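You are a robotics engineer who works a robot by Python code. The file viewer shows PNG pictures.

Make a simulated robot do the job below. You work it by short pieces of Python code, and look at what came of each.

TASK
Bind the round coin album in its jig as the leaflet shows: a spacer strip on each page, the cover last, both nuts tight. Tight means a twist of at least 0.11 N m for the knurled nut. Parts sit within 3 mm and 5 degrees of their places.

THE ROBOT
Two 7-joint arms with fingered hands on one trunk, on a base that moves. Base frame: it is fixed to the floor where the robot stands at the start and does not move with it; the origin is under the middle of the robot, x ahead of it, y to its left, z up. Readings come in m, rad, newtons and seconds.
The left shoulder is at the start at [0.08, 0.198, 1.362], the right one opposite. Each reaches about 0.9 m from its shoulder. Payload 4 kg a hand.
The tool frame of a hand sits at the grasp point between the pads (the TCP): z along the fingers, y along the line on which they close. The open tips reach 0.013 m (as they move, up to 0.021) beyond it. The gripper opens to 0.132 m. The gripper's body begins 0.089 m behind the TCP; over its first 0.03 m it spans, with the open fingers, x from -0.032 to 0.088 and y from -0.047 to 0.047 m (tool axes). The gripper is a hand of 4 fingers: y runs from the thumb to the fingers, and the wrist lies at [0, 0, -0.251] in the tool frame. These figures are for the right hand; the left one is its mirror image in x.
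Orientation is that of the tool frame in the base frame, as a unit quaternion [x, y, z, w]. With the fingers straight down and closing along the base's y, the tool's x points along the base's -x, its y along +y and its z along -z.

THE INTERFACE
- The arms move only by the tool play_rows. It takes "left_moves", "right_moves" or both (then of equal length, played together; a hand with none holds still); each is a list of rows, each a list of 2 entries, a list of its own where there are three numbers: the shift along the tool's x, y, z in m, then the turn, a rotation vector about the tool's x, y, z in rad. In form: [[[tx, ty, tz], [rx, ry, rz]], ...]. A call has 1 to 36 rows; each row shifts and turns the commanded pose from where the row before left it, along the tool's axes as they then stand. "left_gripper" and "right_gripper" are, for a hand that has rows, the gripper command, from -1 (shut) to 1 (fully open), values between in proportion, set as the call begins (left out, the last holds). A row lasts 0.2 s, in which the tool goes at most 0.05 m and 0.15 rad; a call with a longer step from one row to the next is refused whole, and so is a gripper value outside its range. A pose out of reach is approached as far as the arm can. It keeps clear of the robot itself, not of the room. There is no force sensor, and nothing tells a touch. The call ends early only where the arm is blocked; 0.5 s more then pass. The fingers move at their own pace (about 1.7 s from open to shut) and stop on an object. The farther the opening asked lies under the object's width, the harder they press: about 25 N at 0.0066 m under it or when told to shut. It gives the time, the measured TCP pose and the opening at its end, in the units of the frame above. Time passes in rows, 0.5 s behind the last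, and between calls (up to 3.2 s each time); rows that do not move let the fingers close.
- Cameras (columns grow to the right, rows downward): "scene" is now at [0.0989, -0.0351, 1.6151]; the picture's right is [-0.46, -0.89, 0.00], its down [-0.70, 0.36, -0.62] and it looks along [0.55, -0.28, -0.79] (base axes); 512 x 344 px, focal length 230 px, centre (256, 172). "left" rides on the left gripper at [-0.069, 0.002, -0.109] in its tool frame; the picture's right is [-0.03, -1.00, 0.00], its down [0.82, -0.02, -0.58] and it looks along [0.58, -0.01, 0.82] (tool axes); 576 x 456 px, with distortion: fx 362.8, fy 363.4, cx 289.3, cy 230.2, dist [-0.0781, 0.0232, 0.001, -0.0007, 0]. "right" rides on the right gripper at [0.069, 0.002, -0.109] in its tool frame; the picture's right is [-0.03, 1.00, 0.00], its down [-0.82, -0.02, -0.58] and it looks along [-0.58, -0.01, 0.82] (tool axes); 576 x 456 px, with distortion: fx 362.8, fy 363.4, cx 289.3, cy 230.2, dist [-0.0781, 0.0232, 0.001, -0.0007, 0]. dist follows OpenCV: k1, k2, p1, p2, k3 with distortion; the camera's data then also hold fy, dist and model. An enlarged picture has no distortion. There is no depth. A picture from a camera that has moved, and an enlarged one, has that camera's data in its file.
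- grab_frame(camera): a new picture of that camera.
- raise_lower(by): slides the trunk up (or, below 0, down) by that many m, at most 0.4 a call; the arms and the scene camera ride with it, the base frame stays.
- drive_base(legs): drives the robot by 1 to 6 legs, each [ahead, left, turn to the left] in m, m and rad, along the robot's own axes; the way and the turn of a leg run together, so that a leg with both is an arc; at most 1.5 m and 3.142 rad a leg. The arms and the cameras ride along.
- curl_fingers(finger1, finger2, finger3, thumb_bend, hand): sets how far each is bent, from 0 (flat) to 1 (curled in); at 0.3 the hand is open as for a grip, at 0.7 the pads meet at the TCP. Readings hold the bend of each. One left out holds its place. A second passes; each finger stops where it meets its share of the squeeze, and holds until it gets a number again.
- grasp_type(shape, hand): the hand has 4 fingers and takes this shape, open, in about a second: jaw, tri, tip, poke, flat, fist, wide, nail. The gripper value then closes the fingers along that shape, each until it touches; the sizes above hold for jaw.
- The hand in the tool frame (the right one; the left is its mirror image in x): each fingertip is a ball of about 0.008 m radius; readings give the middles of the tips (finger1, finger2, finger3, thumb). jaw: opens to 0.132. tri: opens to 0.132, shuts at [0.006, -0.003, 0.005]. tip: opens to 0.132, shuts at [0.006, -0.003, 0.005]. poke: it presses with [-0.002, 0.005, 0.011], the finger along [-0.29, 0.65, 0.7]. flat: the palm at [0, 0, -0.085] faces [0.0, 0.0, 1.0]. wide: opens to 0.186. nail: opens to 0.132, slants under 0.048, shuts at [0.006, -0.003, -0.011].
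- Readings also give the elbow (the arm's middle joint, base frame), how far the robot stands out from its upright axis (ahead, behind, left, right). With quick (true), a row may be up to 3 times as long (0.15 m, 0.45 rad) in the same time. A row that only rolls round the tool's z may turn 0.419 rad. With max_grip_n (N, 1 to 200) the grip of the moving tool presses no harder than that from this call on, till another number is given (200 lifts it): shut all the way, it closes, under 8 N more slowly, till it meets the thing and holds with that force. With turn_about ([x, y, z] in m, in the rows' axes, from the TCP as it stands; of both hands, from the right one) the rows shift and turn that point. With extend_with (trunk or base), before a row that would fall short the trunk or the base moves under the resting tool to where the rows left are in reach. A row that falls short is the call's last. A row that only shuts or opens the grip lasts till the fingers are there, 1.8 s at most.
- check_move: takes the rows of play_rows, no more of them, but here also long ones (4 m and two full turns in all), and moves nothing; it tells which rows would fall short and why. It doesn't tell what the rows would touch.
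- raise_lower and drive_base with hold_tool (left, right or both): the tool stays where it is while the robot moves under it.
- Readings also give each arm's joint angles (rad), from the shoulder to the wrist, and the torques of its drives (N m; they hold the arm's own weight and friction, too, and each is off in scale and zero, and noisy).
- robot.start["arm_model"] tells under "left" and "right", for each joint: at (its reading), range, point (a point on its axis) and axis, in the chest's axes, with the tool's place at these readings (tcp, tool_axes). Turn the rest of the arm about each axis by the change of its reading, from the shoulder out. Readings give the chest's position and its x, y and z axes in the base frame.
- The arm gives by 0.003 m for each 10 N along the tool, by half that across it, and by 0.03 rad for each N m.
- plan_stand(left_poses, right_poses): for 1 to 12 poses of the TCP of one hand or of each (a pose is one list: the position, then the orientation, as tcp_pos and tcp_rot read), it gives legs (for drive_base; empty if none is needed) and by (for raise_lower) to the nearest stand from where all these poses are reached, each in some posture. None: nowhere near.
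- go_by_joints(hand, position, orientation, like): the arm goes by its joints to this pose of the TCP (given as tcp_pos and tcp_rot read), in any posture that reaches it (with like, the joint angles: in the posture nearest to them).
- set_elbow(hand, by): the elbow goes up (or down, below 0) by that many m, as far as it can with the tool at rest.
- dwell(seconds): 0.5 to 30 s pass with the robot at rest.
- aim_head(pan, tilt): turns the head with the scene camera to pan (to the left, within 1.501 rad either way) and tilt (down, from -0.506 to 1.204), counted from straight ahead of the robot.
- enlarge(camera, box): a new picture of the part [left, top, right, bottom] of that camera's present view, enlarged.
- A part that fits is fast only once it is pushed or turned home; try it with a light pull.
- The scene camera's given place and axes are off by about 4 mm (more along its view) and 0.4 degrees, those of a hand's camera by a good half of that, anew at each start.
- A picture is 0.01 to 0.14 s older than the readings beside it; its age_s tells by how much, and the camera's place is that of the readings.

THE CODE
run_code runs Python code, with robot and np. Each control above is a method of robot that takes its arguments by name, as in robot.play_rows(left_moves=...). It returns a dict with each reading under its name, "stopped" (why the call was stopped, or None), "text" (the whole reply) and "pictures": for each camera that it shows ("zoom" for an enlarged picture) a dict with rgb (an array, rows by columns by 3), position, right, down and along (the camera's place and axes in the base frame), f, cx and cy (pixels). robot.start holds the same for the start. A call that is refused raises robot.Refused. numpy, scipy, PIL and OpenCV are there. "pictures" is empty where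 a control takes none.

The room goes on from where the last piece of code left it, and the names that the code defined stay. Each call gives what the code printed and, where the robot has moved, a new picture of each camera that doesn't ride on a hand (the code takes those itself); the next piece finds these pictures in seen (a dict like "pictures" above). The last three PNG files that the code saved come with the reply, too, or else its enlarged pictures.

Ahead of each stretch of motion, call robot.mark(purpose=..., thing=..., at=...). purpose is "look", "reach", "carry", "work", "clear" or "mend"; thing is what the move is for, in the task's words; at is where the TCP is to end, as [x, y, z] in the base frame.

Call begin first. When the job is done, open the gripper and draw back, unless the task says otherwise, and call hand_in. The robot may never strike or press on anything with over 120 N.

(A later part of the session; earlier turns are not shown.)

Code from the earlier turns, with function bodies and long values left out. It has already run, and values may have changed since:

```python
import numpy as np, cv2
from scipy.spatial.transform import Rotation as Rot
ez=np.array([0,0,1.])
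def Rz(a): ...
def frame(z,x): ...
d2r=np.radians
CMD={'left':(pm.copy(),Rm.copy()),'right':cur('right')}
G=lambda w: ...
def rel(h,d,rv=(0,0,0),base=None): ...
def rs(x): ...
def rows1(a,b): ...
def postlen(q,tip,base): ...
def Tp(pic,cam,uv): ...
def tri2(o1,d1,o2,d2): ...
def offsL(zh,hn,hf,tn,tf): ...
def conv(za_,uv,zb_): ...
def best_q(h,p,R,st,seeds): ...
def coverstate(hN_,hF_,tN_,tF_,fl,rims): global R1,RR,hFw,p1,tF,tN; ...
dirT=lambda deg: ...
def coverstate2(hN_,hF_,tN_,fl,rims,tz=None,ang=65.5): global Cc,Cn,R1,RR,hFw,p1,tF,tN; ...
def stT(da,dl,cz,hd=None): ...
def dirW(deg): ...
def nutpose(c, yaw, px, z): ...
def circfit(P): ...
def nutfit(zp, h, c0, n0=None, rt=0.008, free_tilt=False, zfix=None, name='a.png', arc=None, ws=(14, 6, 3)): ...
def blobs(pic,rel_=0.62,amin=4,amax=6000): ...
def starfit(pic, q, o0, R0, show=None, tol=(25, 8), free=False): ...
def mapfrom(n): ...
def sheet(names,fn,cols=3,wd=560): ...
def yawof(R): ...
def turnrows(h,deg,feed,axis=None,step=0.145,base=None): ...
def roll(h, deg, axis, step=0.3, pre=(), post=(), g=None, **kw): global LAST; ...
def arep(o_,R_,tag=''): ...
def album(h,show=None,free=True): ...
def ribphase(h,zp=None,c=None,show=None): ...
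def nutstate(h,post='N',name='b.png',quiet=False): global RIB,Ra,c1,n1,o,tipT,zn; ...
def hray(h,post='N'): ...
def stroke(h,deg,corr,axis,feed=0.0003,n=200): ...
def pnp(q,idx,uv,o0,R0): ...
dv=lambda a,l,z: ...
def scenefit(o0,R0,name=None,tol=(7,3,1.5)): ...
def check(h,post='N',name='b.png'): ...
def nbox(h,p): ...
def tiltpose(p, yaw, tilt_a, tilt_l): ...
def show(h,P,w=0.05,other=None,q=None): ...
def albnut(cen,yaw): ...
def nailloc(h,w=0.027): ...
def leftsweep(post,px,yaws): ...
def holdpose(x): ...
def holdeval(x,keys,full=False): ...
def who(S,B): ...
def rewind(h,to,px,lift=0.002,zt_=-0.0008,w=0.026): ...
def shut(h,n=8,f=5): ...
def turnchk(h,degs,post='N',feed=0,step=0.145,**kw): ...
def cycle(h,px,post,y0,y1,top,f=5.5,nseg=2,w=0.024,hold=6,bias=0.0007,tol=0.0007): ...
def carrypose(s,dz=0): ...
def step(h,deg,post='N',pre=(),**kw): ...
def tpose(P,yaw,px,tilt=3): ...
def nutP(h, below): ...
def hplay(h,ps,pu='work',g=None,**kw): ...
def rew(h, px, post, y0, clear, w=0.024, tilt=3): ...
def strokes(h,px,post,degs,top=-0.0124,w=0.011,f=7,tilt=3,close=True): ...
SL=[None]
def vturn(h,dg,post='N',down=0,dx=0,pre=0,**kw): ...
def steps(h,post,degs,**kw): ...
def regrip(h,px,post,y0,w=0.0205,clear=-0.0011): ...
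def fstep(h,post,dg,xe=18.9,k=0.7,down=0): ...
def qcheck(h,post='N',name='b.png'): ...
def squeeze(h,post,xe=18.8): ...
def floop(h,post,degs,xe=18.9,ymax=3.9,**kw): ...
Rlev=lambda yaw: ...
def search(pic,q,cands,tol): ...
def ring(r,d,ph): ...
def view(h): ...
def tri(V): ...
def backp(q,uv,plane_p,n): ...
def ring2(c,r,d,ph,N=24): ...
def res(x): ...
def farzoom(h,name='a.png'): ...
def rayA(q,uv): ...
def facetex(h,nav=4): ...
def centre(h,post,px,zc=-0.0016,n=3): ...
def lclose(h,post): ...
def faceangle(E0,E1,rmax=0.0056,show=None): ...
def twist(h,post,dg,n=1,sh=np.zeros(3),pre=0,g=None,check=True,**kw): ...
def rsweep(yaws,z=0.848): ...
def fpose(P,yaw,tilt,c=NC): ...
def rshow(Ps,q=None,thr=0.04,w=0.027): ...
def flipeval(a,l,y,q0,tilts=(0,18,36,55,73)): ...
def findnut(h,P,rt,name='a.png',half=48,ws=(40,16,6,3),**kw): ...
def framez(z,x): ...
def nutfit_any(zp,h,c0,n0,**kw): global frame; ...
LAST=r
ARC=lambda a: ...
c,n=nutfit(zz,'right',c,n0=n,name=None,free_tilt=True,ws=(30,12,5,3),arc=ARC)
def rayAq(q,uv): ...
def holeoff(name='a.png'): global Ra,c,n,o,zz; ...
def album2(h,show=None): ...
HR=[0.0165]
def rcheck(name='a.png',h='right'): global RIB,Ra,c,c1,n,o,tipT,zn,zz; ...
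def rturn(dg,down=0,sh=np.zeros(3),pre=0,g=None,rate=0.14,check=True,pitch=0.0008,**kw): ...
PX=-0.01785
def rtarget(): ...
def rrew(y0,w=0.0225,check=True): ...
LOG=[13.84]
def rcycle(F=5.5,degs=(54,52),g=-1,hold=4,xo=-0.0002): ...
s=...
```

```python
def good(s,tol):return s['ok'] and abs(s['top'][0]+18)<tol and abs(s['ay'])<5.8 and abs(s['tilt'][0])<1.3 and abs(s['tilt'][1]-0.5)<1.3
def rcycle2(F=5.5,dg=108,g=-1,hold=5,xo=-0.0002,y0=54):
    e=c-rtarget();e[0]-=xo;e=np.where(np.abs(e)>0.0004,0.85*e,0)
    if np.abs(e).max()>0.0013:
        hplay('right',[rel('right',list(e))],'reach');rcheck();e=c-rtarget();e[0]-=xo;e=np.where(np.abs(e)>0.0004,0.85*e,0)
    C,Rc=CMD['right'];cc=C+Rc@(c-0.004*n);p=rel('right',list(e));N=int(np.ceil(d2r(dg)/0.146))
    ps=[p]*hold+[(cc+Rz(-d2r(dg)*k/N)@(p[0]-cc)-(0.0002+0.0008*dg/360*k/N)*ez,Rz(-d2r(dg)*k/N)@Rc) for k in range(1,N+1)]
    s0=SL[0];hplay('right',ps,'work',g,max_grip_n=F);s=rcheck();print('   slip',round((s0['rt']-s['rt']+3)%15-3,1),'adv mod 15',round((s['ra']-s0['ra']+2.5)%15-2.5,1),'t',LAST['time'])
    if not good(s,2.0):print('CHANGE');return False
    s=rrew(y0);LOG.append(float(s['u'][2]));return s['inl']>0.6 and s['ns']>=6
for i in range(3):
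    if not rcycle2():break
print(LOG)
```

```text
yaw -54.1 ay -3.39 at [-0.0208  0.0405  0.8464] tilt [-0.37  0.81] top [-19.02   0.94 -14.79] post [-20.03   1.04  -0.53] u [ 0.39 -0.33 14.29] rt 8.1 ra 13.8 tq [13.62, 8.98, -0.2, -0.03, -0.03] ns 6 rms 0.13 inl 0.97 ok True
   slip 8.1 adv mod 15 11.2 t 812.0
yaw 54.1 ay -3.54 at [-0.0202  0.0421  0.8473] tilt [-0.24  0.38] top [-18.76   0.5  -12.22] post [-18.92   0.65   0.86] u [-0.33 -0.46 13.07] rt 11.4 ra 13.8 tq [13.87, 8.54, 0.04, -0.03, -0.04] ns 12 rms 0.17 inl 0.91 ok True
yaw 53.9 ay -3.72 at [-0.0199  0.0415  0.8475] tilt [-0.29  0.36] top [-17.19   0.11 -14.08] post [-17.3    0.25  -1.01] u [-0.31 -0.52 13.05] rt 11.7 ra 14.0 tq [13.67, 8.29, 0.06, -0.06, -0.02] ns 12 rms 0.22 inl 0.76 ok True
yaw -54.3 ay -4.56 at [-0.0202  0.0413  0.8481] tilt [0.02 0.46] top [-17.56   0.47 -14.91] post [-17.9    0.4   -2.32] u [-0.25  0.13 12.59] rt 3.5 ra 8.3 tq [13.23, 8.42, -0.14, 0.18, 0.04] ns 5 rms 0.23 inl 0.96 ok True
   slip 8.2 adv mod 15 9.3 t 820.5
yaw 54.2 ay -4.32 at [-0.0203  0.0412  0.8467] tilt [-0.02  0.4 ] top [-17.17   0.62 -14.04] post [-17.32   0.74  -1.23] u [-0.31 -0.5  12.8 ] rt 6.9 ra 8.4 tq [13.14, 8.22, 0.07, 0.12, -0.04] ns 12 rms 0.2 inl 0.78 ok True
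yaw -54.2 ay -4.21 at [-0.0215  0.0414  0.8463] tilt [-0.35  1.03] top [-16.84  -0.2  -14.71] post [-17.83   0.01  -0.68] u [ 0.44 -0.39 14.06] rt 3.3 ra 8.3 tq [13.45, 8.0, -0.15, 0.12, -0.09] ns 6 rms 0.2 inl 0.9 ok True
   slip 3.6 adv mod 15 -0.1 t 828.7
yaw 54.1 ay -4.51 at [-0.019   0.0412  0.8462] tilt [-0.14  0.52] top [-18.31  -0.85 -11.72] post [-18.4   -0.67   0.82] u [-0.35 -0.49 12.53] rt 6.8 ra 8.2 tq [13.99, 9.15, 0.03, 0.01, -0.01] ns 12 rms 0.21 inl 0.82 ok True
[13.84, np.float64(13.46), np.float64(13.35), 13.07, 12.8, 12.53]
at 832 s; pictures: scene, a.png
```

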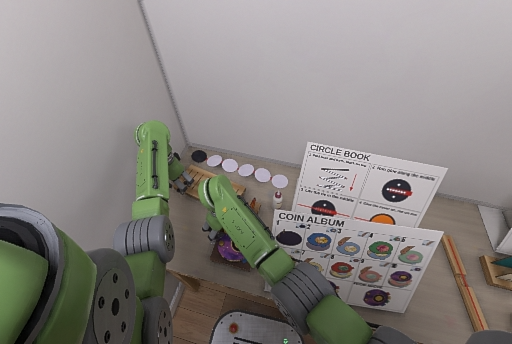

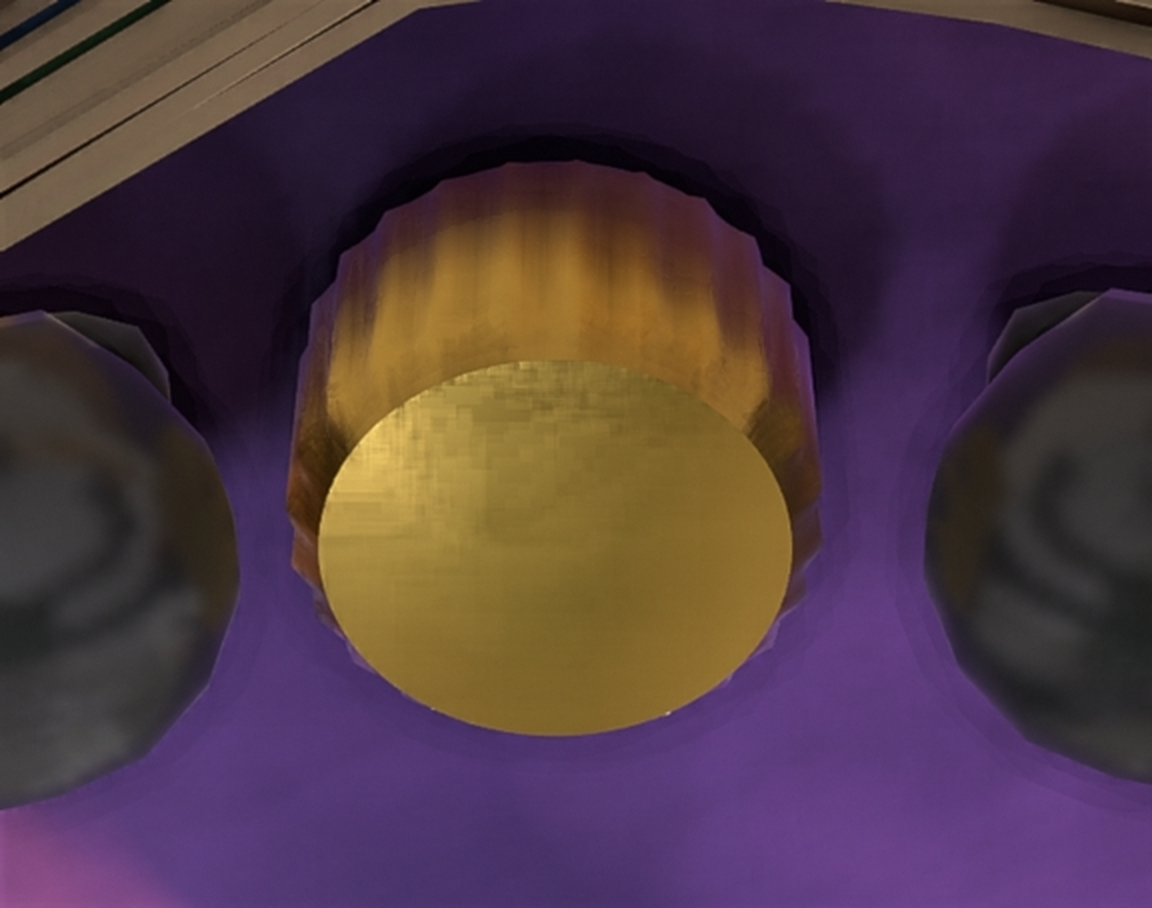

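```python
def rback(p,cc,dg,dz,w=0.0225):
    C,Rc=CMD['right'];N=max(1,int(np.ceil(abs(d2r(dg))/0.28)));ps=[CMD['right']]
    for k in range(N,-1,-1):ps.append((cc+Rz(-d2r(dg)*k/N)@(p[0]-cc)-dz*ez+0.0006*ez*(k>0),Rz(-d2r(dg)*k/N)@p[1]))
    hplay('right',ps,'work',G(w),max_grip_n=200,quick=True);return rcheck()
def rcycle3(F=5.5,dg=108,g=-1,hold=5,xo=-0.0002,test=0):
    e=c-rtarget();e[0]-=xo;e=np.where(np.abs(e)>0.0004,0.85*e,0)
    if abs(e[0])>0.0012:
        hplay('right',[rel('right',list(e))],'reach');rcheck();e=c-rtarget();e[0]-=xo;e=np.where(np.abs(e)>0.0004,0.85*e,0)
    C,Rc=CMD['right'];cc=C+Rc@(c-0.004*n);p=rel('right',list(e));d1=dg-test;N=int(np.ceil(d2r(d1)/0.146))
    ps=[p]*hold+[(cc+Rz(-d2r(d1)*k/N)@(p[0]-cc)-(0.0002+0.0009*d1/360*k/N)*ez,Rz(-d2r(d1)*k/N)@Rc) for k in range(1,N+1)]
    s0=SL[0];hplay('right',ps,'work',g,max_grip_n=F);s=rcheck('b.png');print('   slip',round((s0['rt']-s['rt']+3)%15-3,1),'adv mod 15',round((s['ra']-s0['ra']+2.5)%15-2.5,1),'t',LAST['time'])
    if not good(s,2.0):print('CHANGE');return False
    if test:s=rturn(test)
    s=rback(p,cc,dg,0.0001);LOG.append(float(s['u'][2]));return s['inl']>0.6 and s['ns']>=6
for i in range(2):
    if not rcycle3():break
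print(LOG)
```

```text
yaw -54.1 ay -4.42 at [-0.0196  0.0412  0.8462] tilt [-0.    0.91] top [-18.03  -0.35 -15.18] post [-18.79  -0.01  -2.02] u [ 0.26 -0.04 13.18] rt 10.7 ra 0.4 tq [12.79, 8.25, -0.43, 0.09, -0.06] ns 6 rms 0.24 inl 0.98 ok True
   slip 11.1 adv mod 15 7.2 t 835.7
yaw 53.9 ay -3.49 at [-0.0182  0.0417  0.848 ] tilt [-0.44  0.41] top [-17.23  -0.31 -14.9 ] post [-17.45  -0.23  -2.39] u [-0.24 -0.45 12.51] rt 12.6 ra 0.2 tq [13.74, 8.96, 0.07, -0.02, -0.02] ns 12 rms 0.21 inl 0.81 ok True
yaw -54.1 ay -3.45 at [-0.0214  0.0417  0.8462] tilt [-0.31  0.87] top [-17.46   0.54 -14.86] post [-18.4    0.78  -1.35] u [ 0.41 -0.3  13.53] rt 4.3 ra 10.0 tq [13.98, 9.52, -0.11, 0.07, -0.05] ns 6 rms 0.19 inl 0.94 ok True
   slip 8.3 adv mod 15 9.8 t 842.5
yaw 53.8 ay -3.85 at [-0.0194  0.0412  0.8468] tilt [-0.21  0.6 ] top [-18.15   0.12 -13.33] post [-18.34   0.22  -1.  ] u [-0.25 -0.48 12.32] rt 7.3 ra 9.6 tq [13.69, 8.96, 0.05, -0.08, -0.02] ns 12 rms 0.22 inl 0.84 ok True
[13.84, np.float64(13.46), np.float64(13.35), 13.07, 12.8, 12.53, 12.51, 12.32]
at 845 s; pictures: scene, b.png, a.png
```

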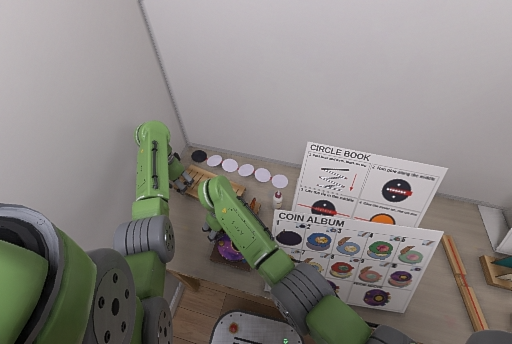

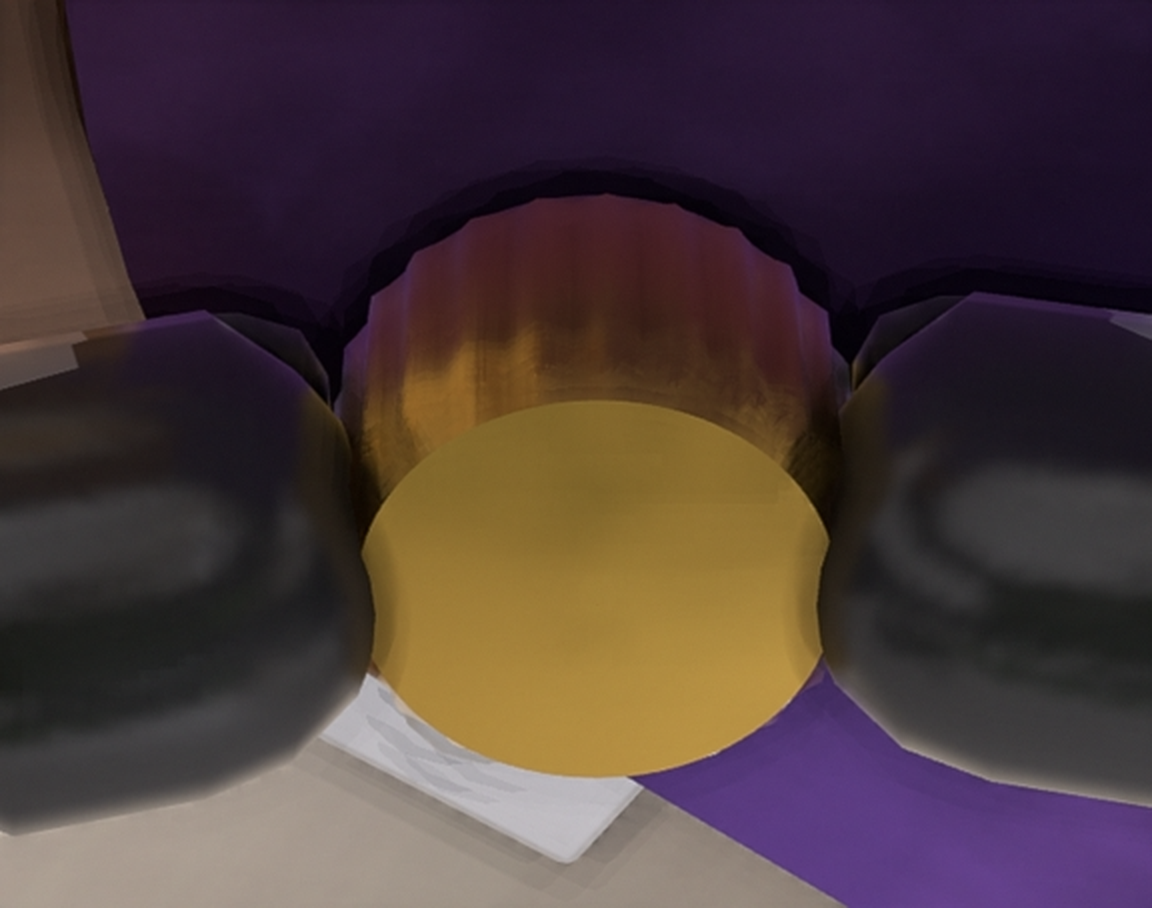

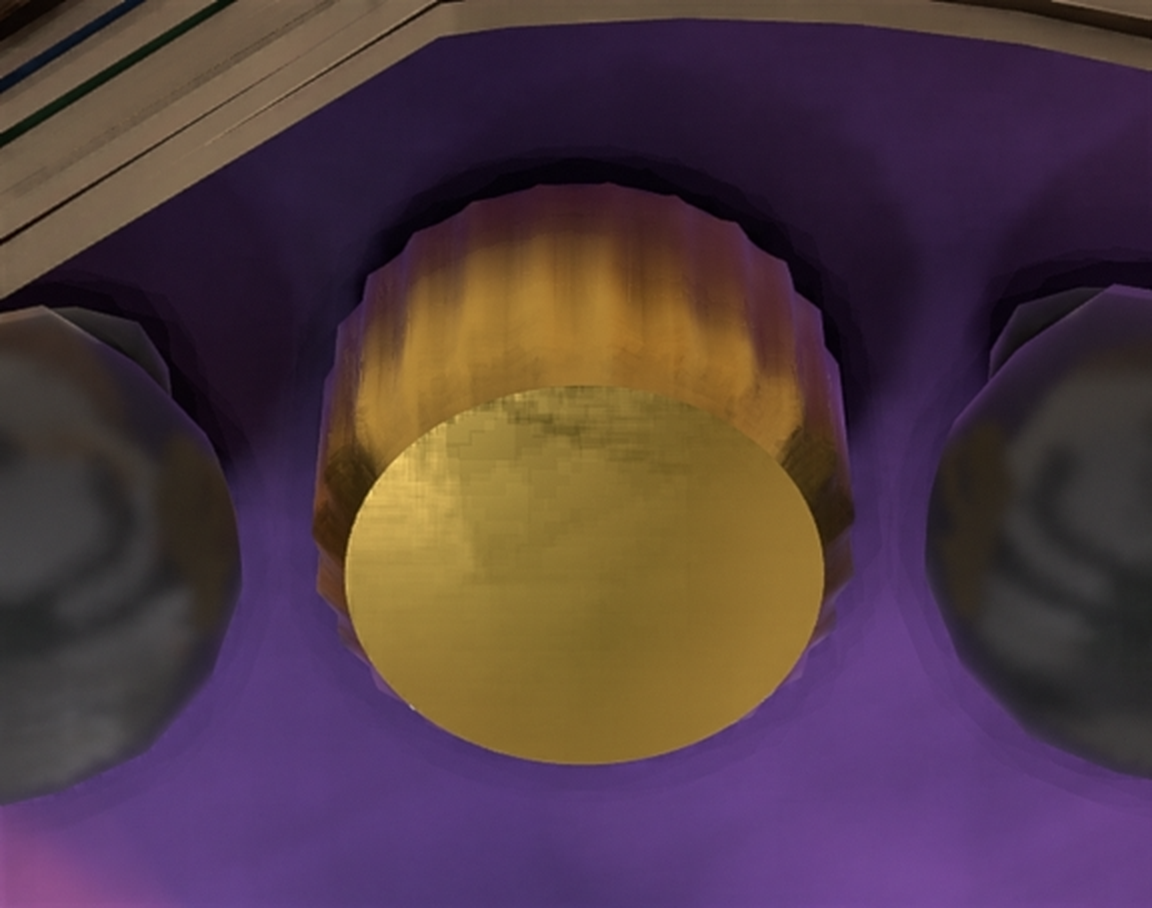

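```python
import inspect
print(rcycle3(test=0)); print(LOG)
```

```text
yaw -54.2 ay -4.4 at [-0.0196  0.0403  0.8489] tilt [0.01 0.28] top [-17.19   0.19 -13.99] post [-17.67   0.17  -1.85] u [-0.09  0.01 12.15] rt 14.8 ra 4.6 tq [13.63, 8.73, -0.46, -0.09, -0.07] ns 5 rms 0.18 inl 0.92 ok True
   slip 7.5 adv mod 15 10.0 t 850.5
yaw 54.1 ay -4.57 at [-0.0203  0.0418  0.8463] tilt [-0.21  0.6 ] top [-19.51   1.35 -12.88] post [-19.81   1.44  -0.69] u [-0.18 -0.39 12.19] rt 3.2 ra 4.5 tq [14.06, 9.31, 0.03, 0.09, -0.06] ns 13 rms 0.25 inl 0.83 ok True
True
[13.84, np.float64(13.46), np.float64(13.35), 13.07, 12.8, 12.53, 12.51, 12.32, 12.19]
at 853 s; pictures: scene, b.png, a.png
```

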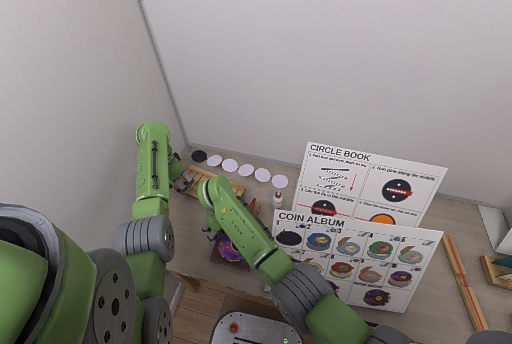

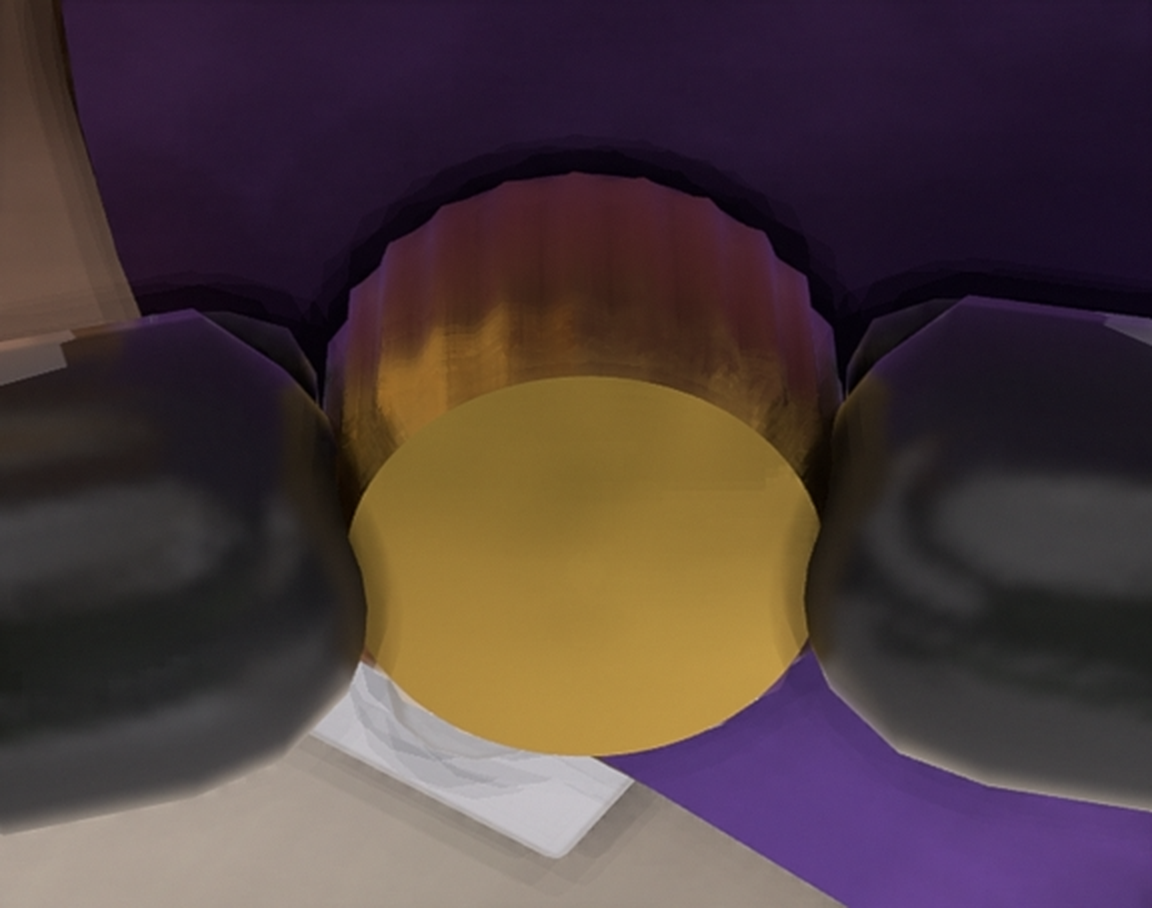

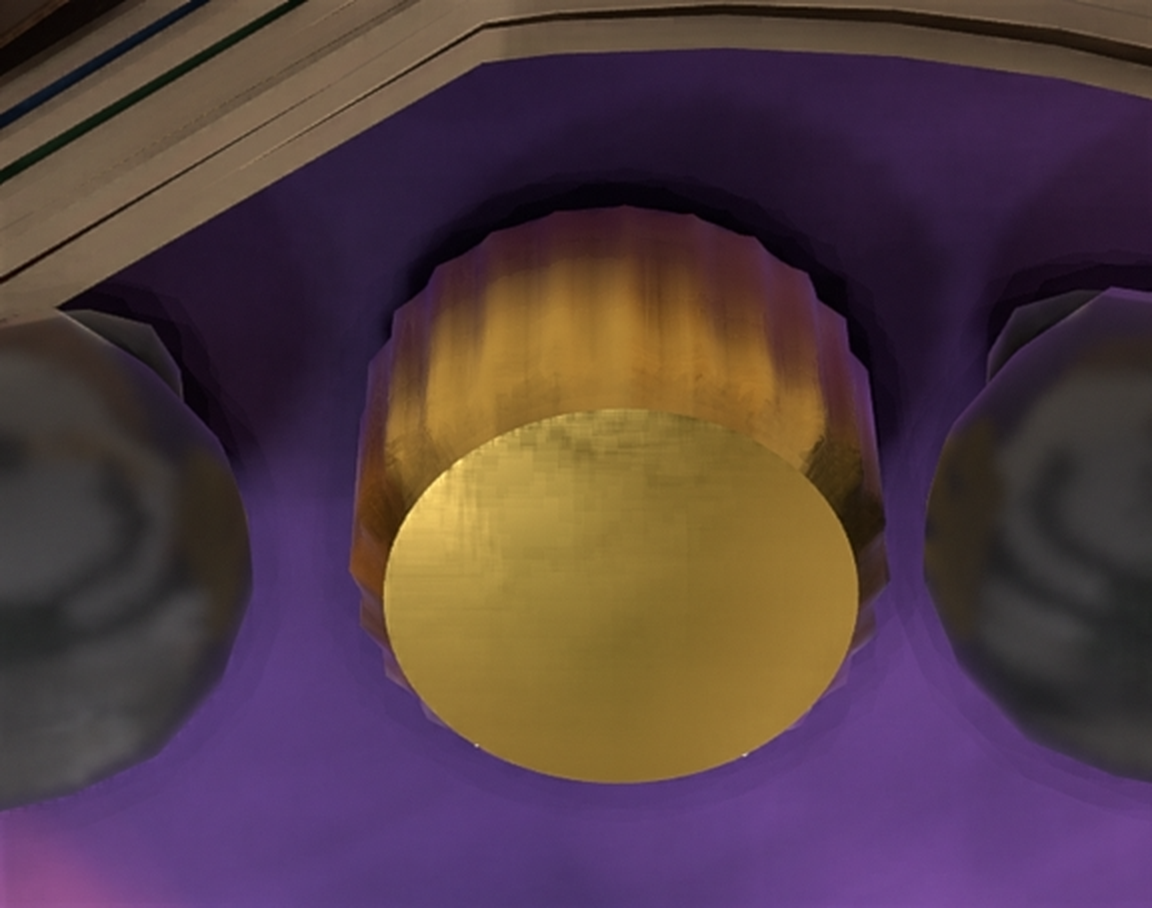

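```python
print(rcycle3(test=6)); print(LOG)
```

```text
yaw 53.8 ay -4.59 at [-0.019   0.0418  0.8463] tilt [-0.06  0.29] top [-19.1    0.23 -13.12] post [-19.34   0.34  -1.03] u [-0.21 -0.41 12.09] rt 3.1 ra 4.7 tq [13.63, 8.87, 0.05, -0.04, -0.01] ns 13 rms 0.3 inl 0.9 ok True
yaw -48.6 ay -4.52 at [-0.0199  0.0412  0.8476] tilt [-0.41  0.87] top [-18.57  -0.81 -14.6 ] post [-19.55  -0.66  -1.58] u [ 0.43 -0.36 13.04] rt 8.6 ra 7.7 tq [12.41, 7.75, -1.08, -0.34, 0.01] ns 6 rms 0.18 inl 0.99 ok True
   slip 9.5 adv mod 15 3.0 t 862.7
yaw -54.6 ay -4.64 at [-0.0188  0.0412  0.8467] tilt [-0.33  1.11] top [-18.64  -0.72 -14.49] post [-19.59  -0.55  -1.38] u [ 0.43 -0.39 13.14] rt 7.8 ra 12.8 tq [12.52, 7.92, -0.9, -0.32, 0.01] ns 6 rms 0.17 inl 0.96 ok True
   slip (mod 15) 0.8 adv (mod 15) 5.1 of 6 t 863.3
yaw 53.8 ay -4.55 at [-0.0193  0.0423  0.8465] tilt [-0.15  0.45] top [-16.28  -1.06 -13.56] post [-16.52  -0.91  -1.65] u [-0.23 -0.41 11.9 ] rt 11.7 ra 13.3 tq [13.62, 8.79, 0.06, 0.0, 0.0] ns 12 rms 0.19 inl 0.79 ok True
True
[13.84, np.float64(13.46), np.float64(13.35), 13.07, 12.8, 12.53, 12.51, 12.32, 12.19, 11.9]
at 866 s; pictures: scene, b.png, a.png
```

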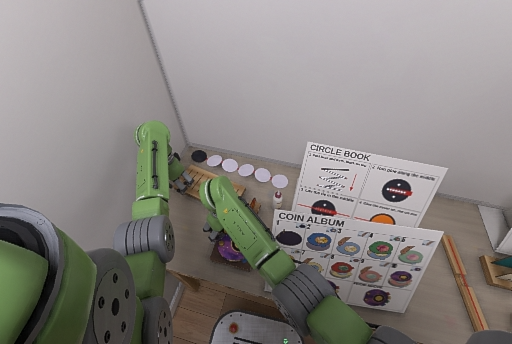

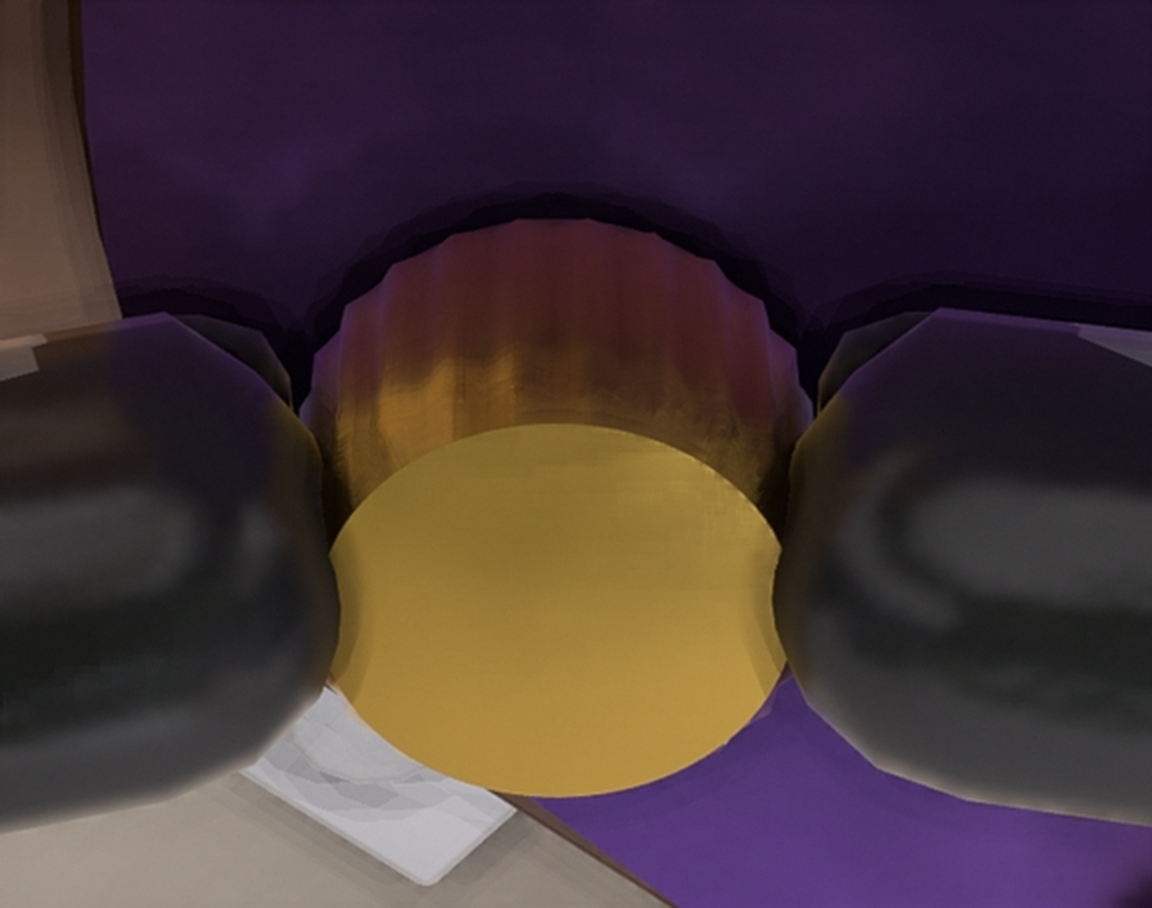

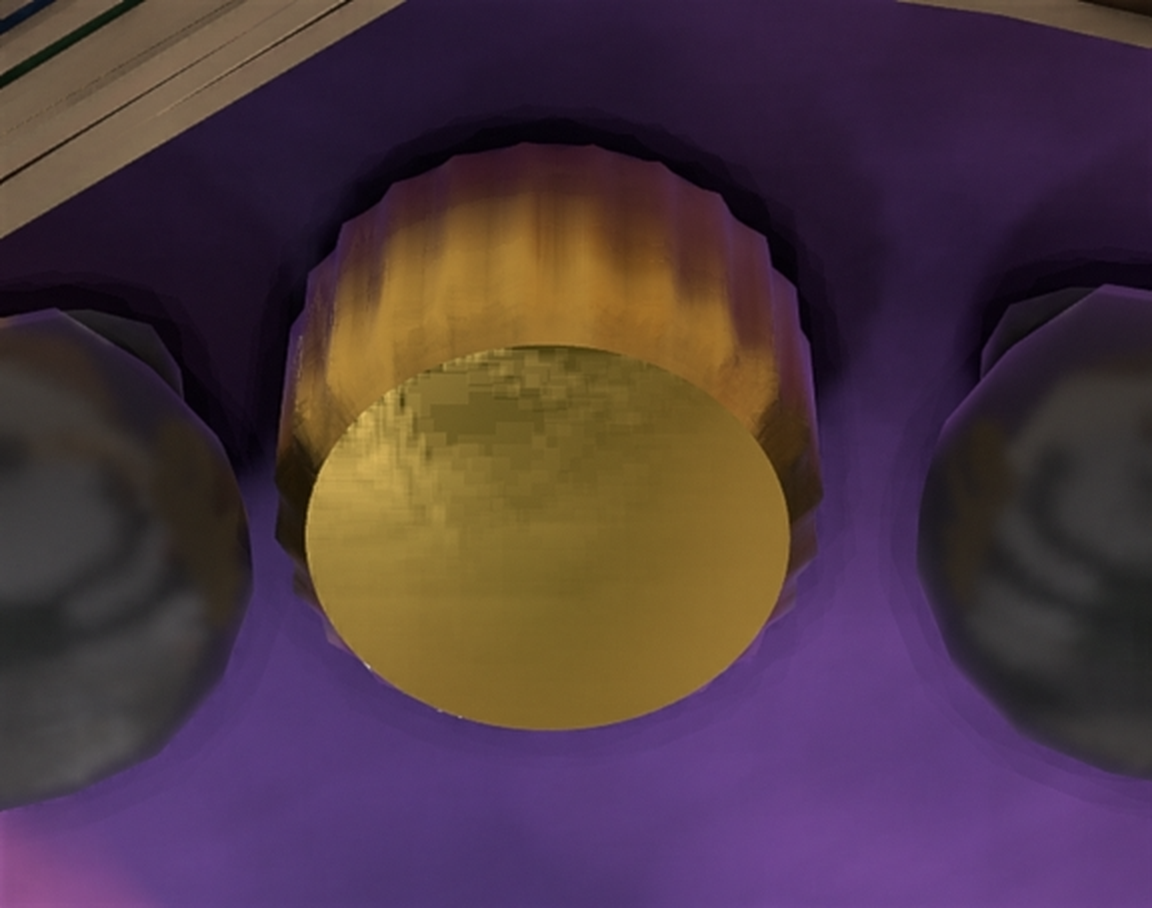

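```python
print(rcycle3(test=6)); print(LOG)
```

```text
yaw 53.7 ay -4.63 at [-0.019   0.0429  0.8472] tilt [-0.19  0.53] top [-17.6    0.27 -12.7 ] post [-17.8    0.42  -0.91] u [-0.25 -0.44 11.78] rt 11.6 ra 13.3 tq [13.7, 8.4, -0.02, 0.12, -0.03] ns 13 rms 0.23 inl 0.81 ok True
yaw -48.3 ay -3.77 at [-0.0205  0.0417  0.8444] tilt [-0.78  1.73] top [-17.2    0.55 -14.25] post [-19.05   1.07   0.82] u [ 1.38 -0.99 15.09] rt 14.0 ra 13.6 tq [14.0, 8.83, -0.05, -0.06, 0.0] ns 6 rms 0.2 inl 0.78 ok True
   slip -2.4 adv mod 15 0.3 t 875.7
yaw -54.5 ay -4.99 at [-0.0204  0.0416  0.8492] tilt [0. 0.] top [-18.68   0.9  -12.78] post [-17.36   0.4   -2.61] u [-1.59  0.98 10.1 ] rt 13.8 ra 3.3 tq [13.49, 8.74, -0.1, -0.14, 0.01] ns 2 rms 0.0 inl 0.94 ok False
   slip (mod 15) 0.2 adv (mod 15) 4.7 of 6 t 876.2
yaw 53.9 ay -4.13 at [-0.0201  0.0417  0.8475] tilt [-0.17  0.44] top [-19.38   0.58 -12.26] post [-19.7    0.82  -0.58] u [-0.24 -0.3  11.68] rt 2.1 ra 4.0 tq [13.4, 8.49, 0.08, -0.04, 0.0] ns 13 rms 0.39 inl 0.88 ok True
True
[13.84, np.float64(13.46), np.float64(13.35), 13.07, 12.8, 12.53, 12.51, 12.32, 12.19, 11.9, 11.68]
at 879 s; pictures: scene, b.png, a.png
```

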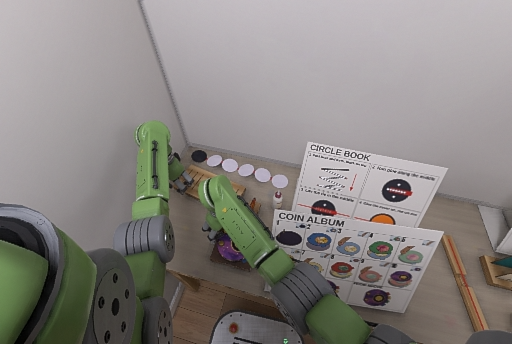

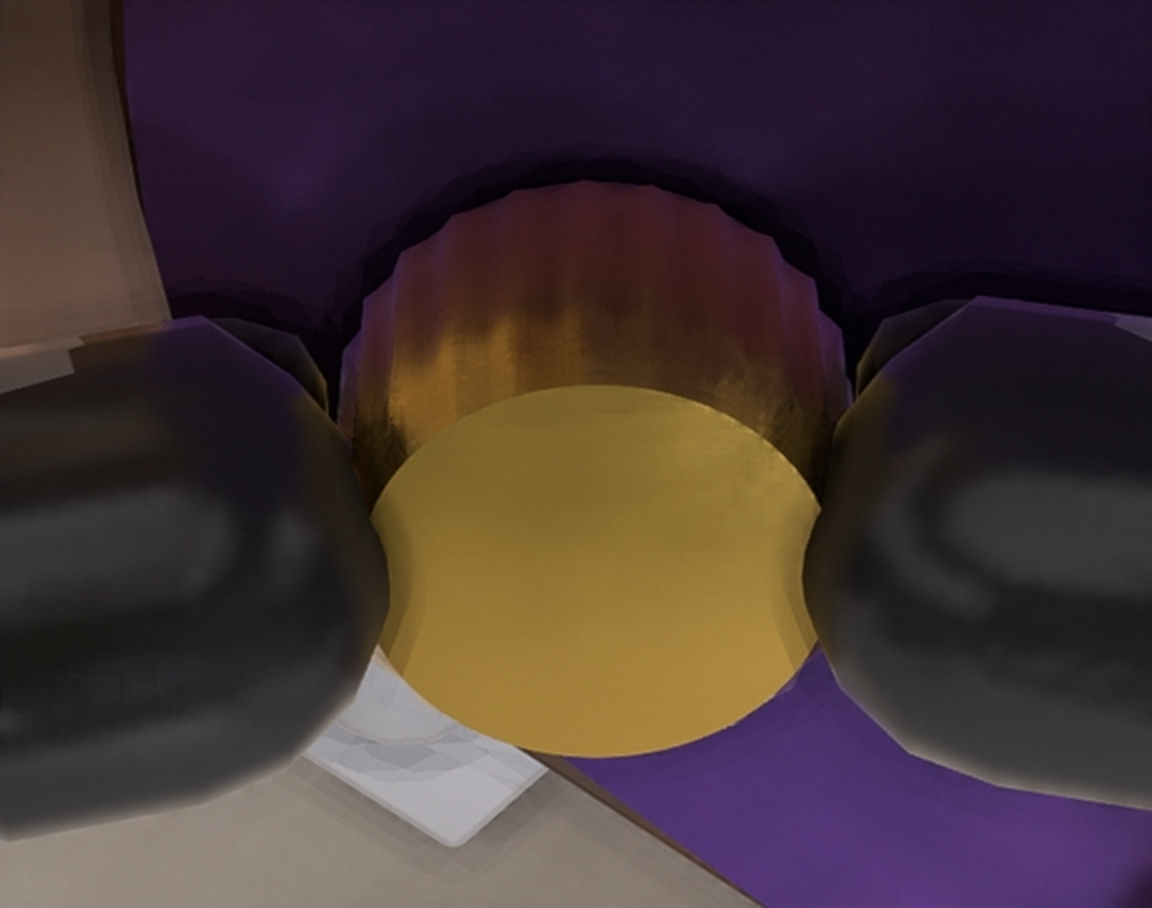

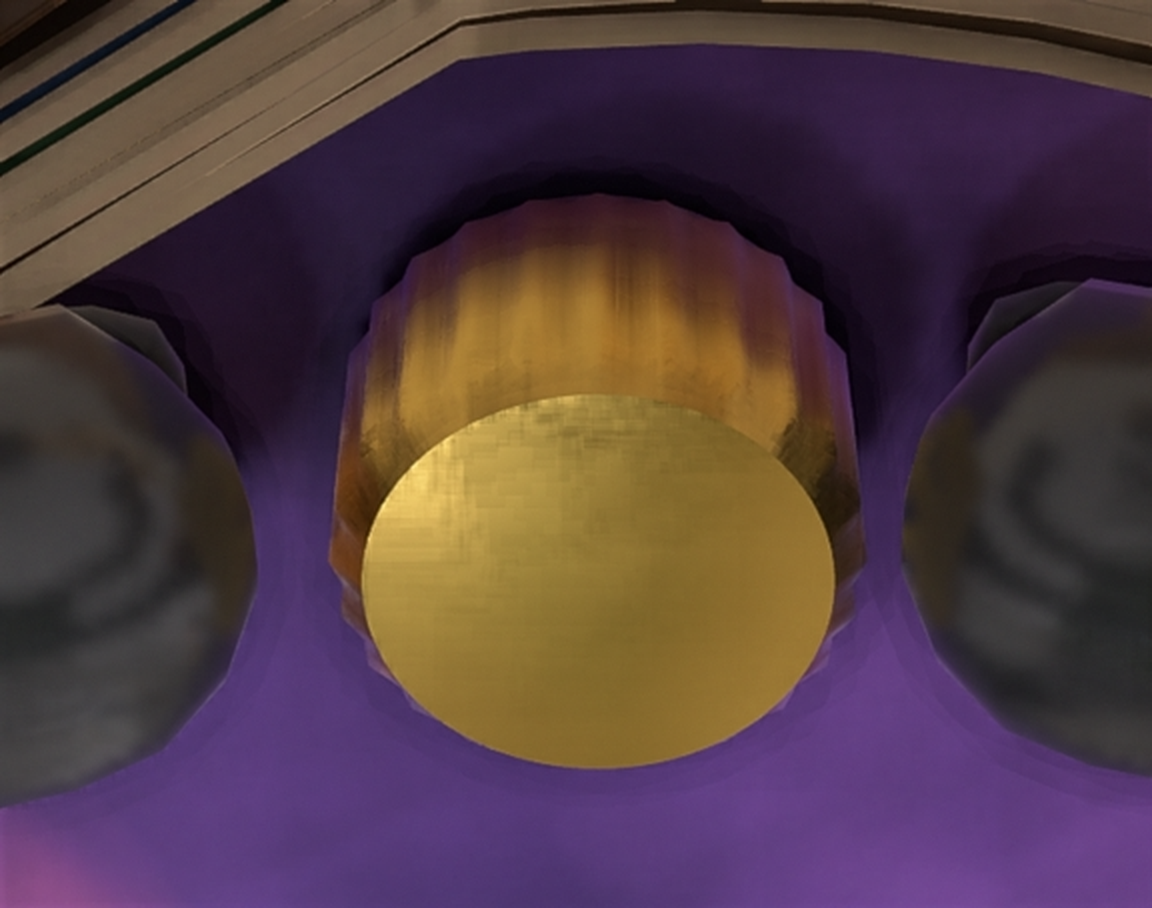

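```python
print(rcycle3(test=6)); print(LOG)
```

```text
yaw -48.2 ay -4.2 at [-0.02    0.0423  0.8452] tilt [-0.53  0.95] top [-18.22  -0.24 -13.78] post [-19.11  -0.04  -1.17] u [ 0.41 -0.3  12.64] rt 13.8 ra 12.8 tq [13.46, 8.59, -0.58, -0.22, -0.04] ns 6 rms 0.17 inl 0.96 ok True
   slip 3.3 adv mod 15 8.8 t 883.0
yaw -54.2 ay -3.98 at [-0.0195  0.0418  0.8465] tilt [-0.76  0.59] top [-17.85  -0.03 -14.22] post [-18.52  -0.1   -2.03] u [ 0.17 -0.36 12.2 ] rt 13.6 ra 3.8 tq [13.37, 8.53, -0.4, 0.0, -0.06] ns 6 rms 0.28 inl 0.89 ok True
   slip (mod 15) 0.2 adv (mod 15) 6.0 of 6 t 883.6
yaw 53.8 ay -4.04 at [-0.0197  0.0414  0.8484] tilt [0.01 0.62] top [-17.39  -0.22 -11.77] post [-17.61  -0.13  -0.41] u [-0.23 -0.48 11.35] rt 1.6 ra 3.7 tq [13.59, 8.51, 0.01, -0.04, 0.01] ns 13 rms 0.24 inl 0.87 ok True
True
[13.84, np.float64(13.46), np.float64(13.35), 13.07, 12.8, 12.53, 12.51, 12.32, 12.19, 11.9, 11.68, 11.35]
at 887 s; pictures: scene, b.png, a.png
```

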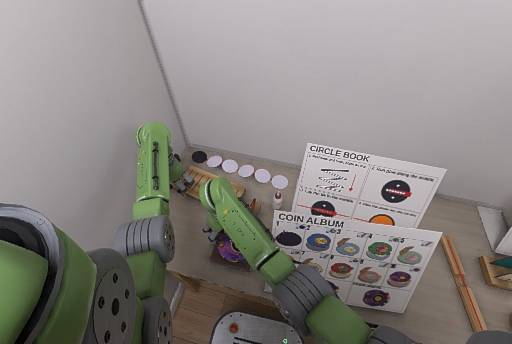

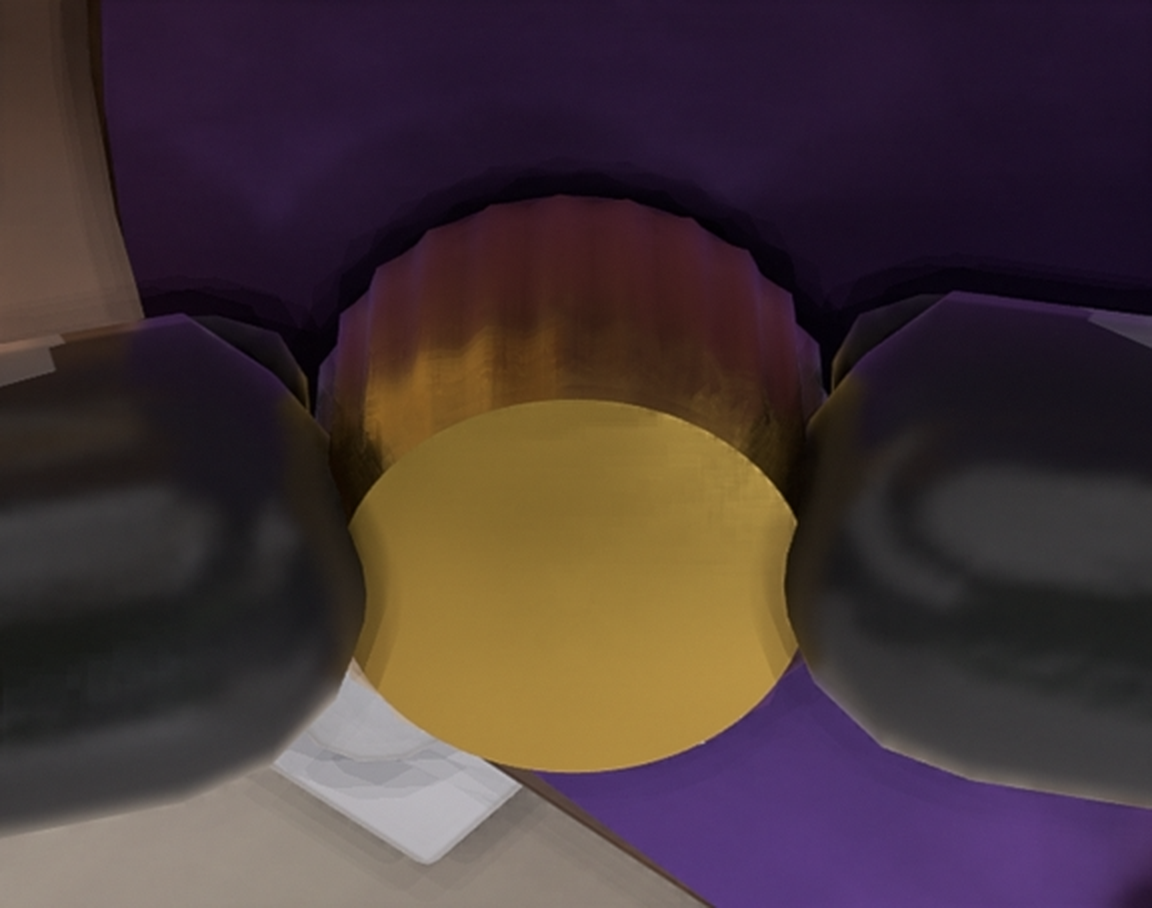

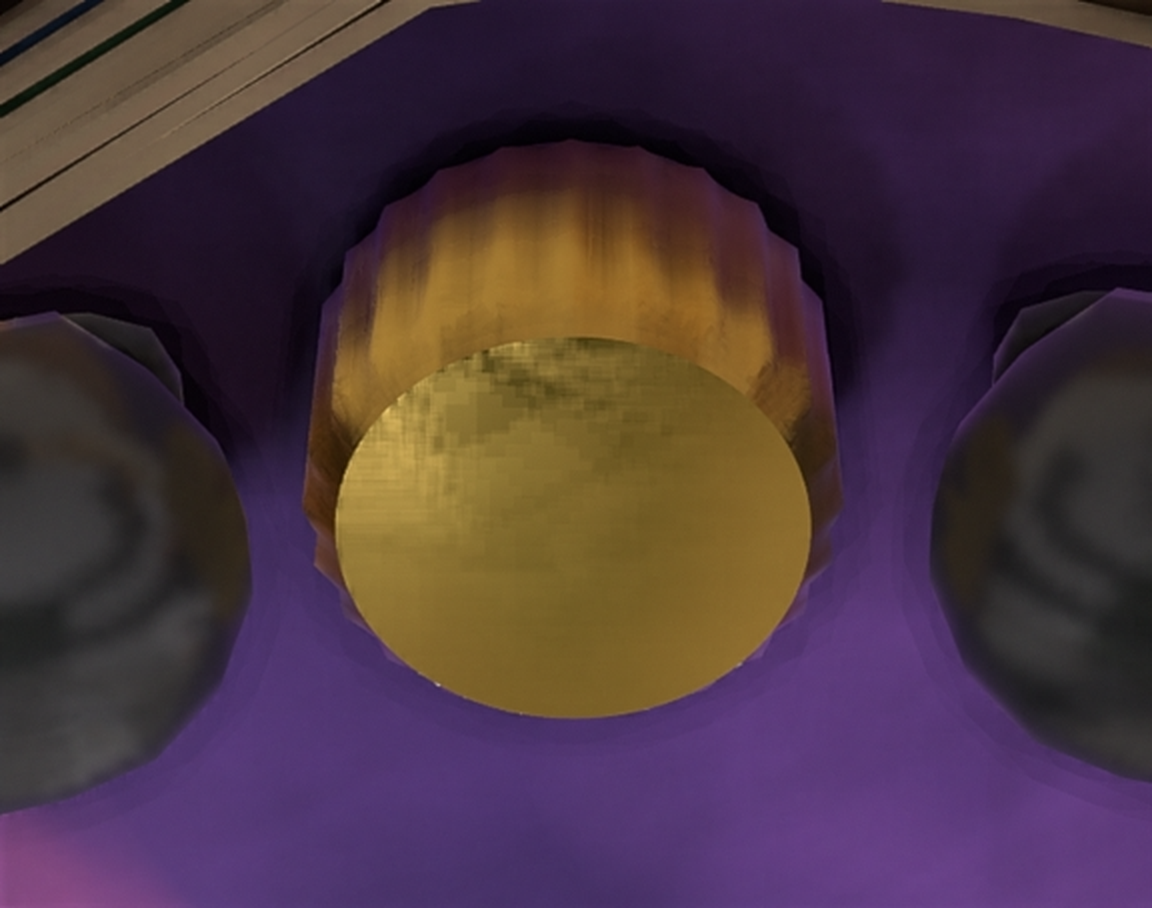

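```python
print(rcycle3(test=6)); print(LOG)
```

```text
yaw -48.3 ay -4.28 at [-0.0187  0.0418  0.8472] tilt [0.07 0.33] top [-18.1    0.03 -13.36] post [-18.31   0.22  -2.28] u [-0.12  0.21 11.08] rt 9.1 ra 8.2 tq [13.73, 8.84, -0.55, -0.37, -0.01] ns 5 rms 0.18 inl 0.99 ok True
   slip 7.5 adv mod 15 4.5 t 891.8
yaw -54.2 ay -3.85 at [-0.0201  0.0423  0.8472] tilt [0.14 0.94] top [-17.43   0.28 -14.11] post [-18.18   0.72  -1.68] u [ 0.4  -0.13 12.46] rt 5.9 ra 11.2 tq [13.41, 9.01, -0.4, -0.25, 0.01] ns 6 rms 0.2 inl 0.92 ok True
   slip (mod 15) 3.2 adv (mod 15) 3.0 of 6 t 892.3
yaw 54.0 ay -3.59 at [-0.0193  0.0402  0.8466] tilt [-0.27  0.52] top [-19.49  -0.7  -11.72] post [-19.82  -0.61  -0.44] u [-0.15 -0.35 11.28] rt 8.8 ra 11.1 tq [13.69, 8.76, -0.05, -0.09, -0.06] ns 13 rms 0.24 inl 0.88 ok True
True
[13.84, np.float64(13.46), np.float64(13.35), 13.07, 12.8, 12.53, 12.51, 12.32, 12.19, 11.9, 11.68, 11.35, 11.28]
at 895 s; pictures: scene, b.png, a.png
```

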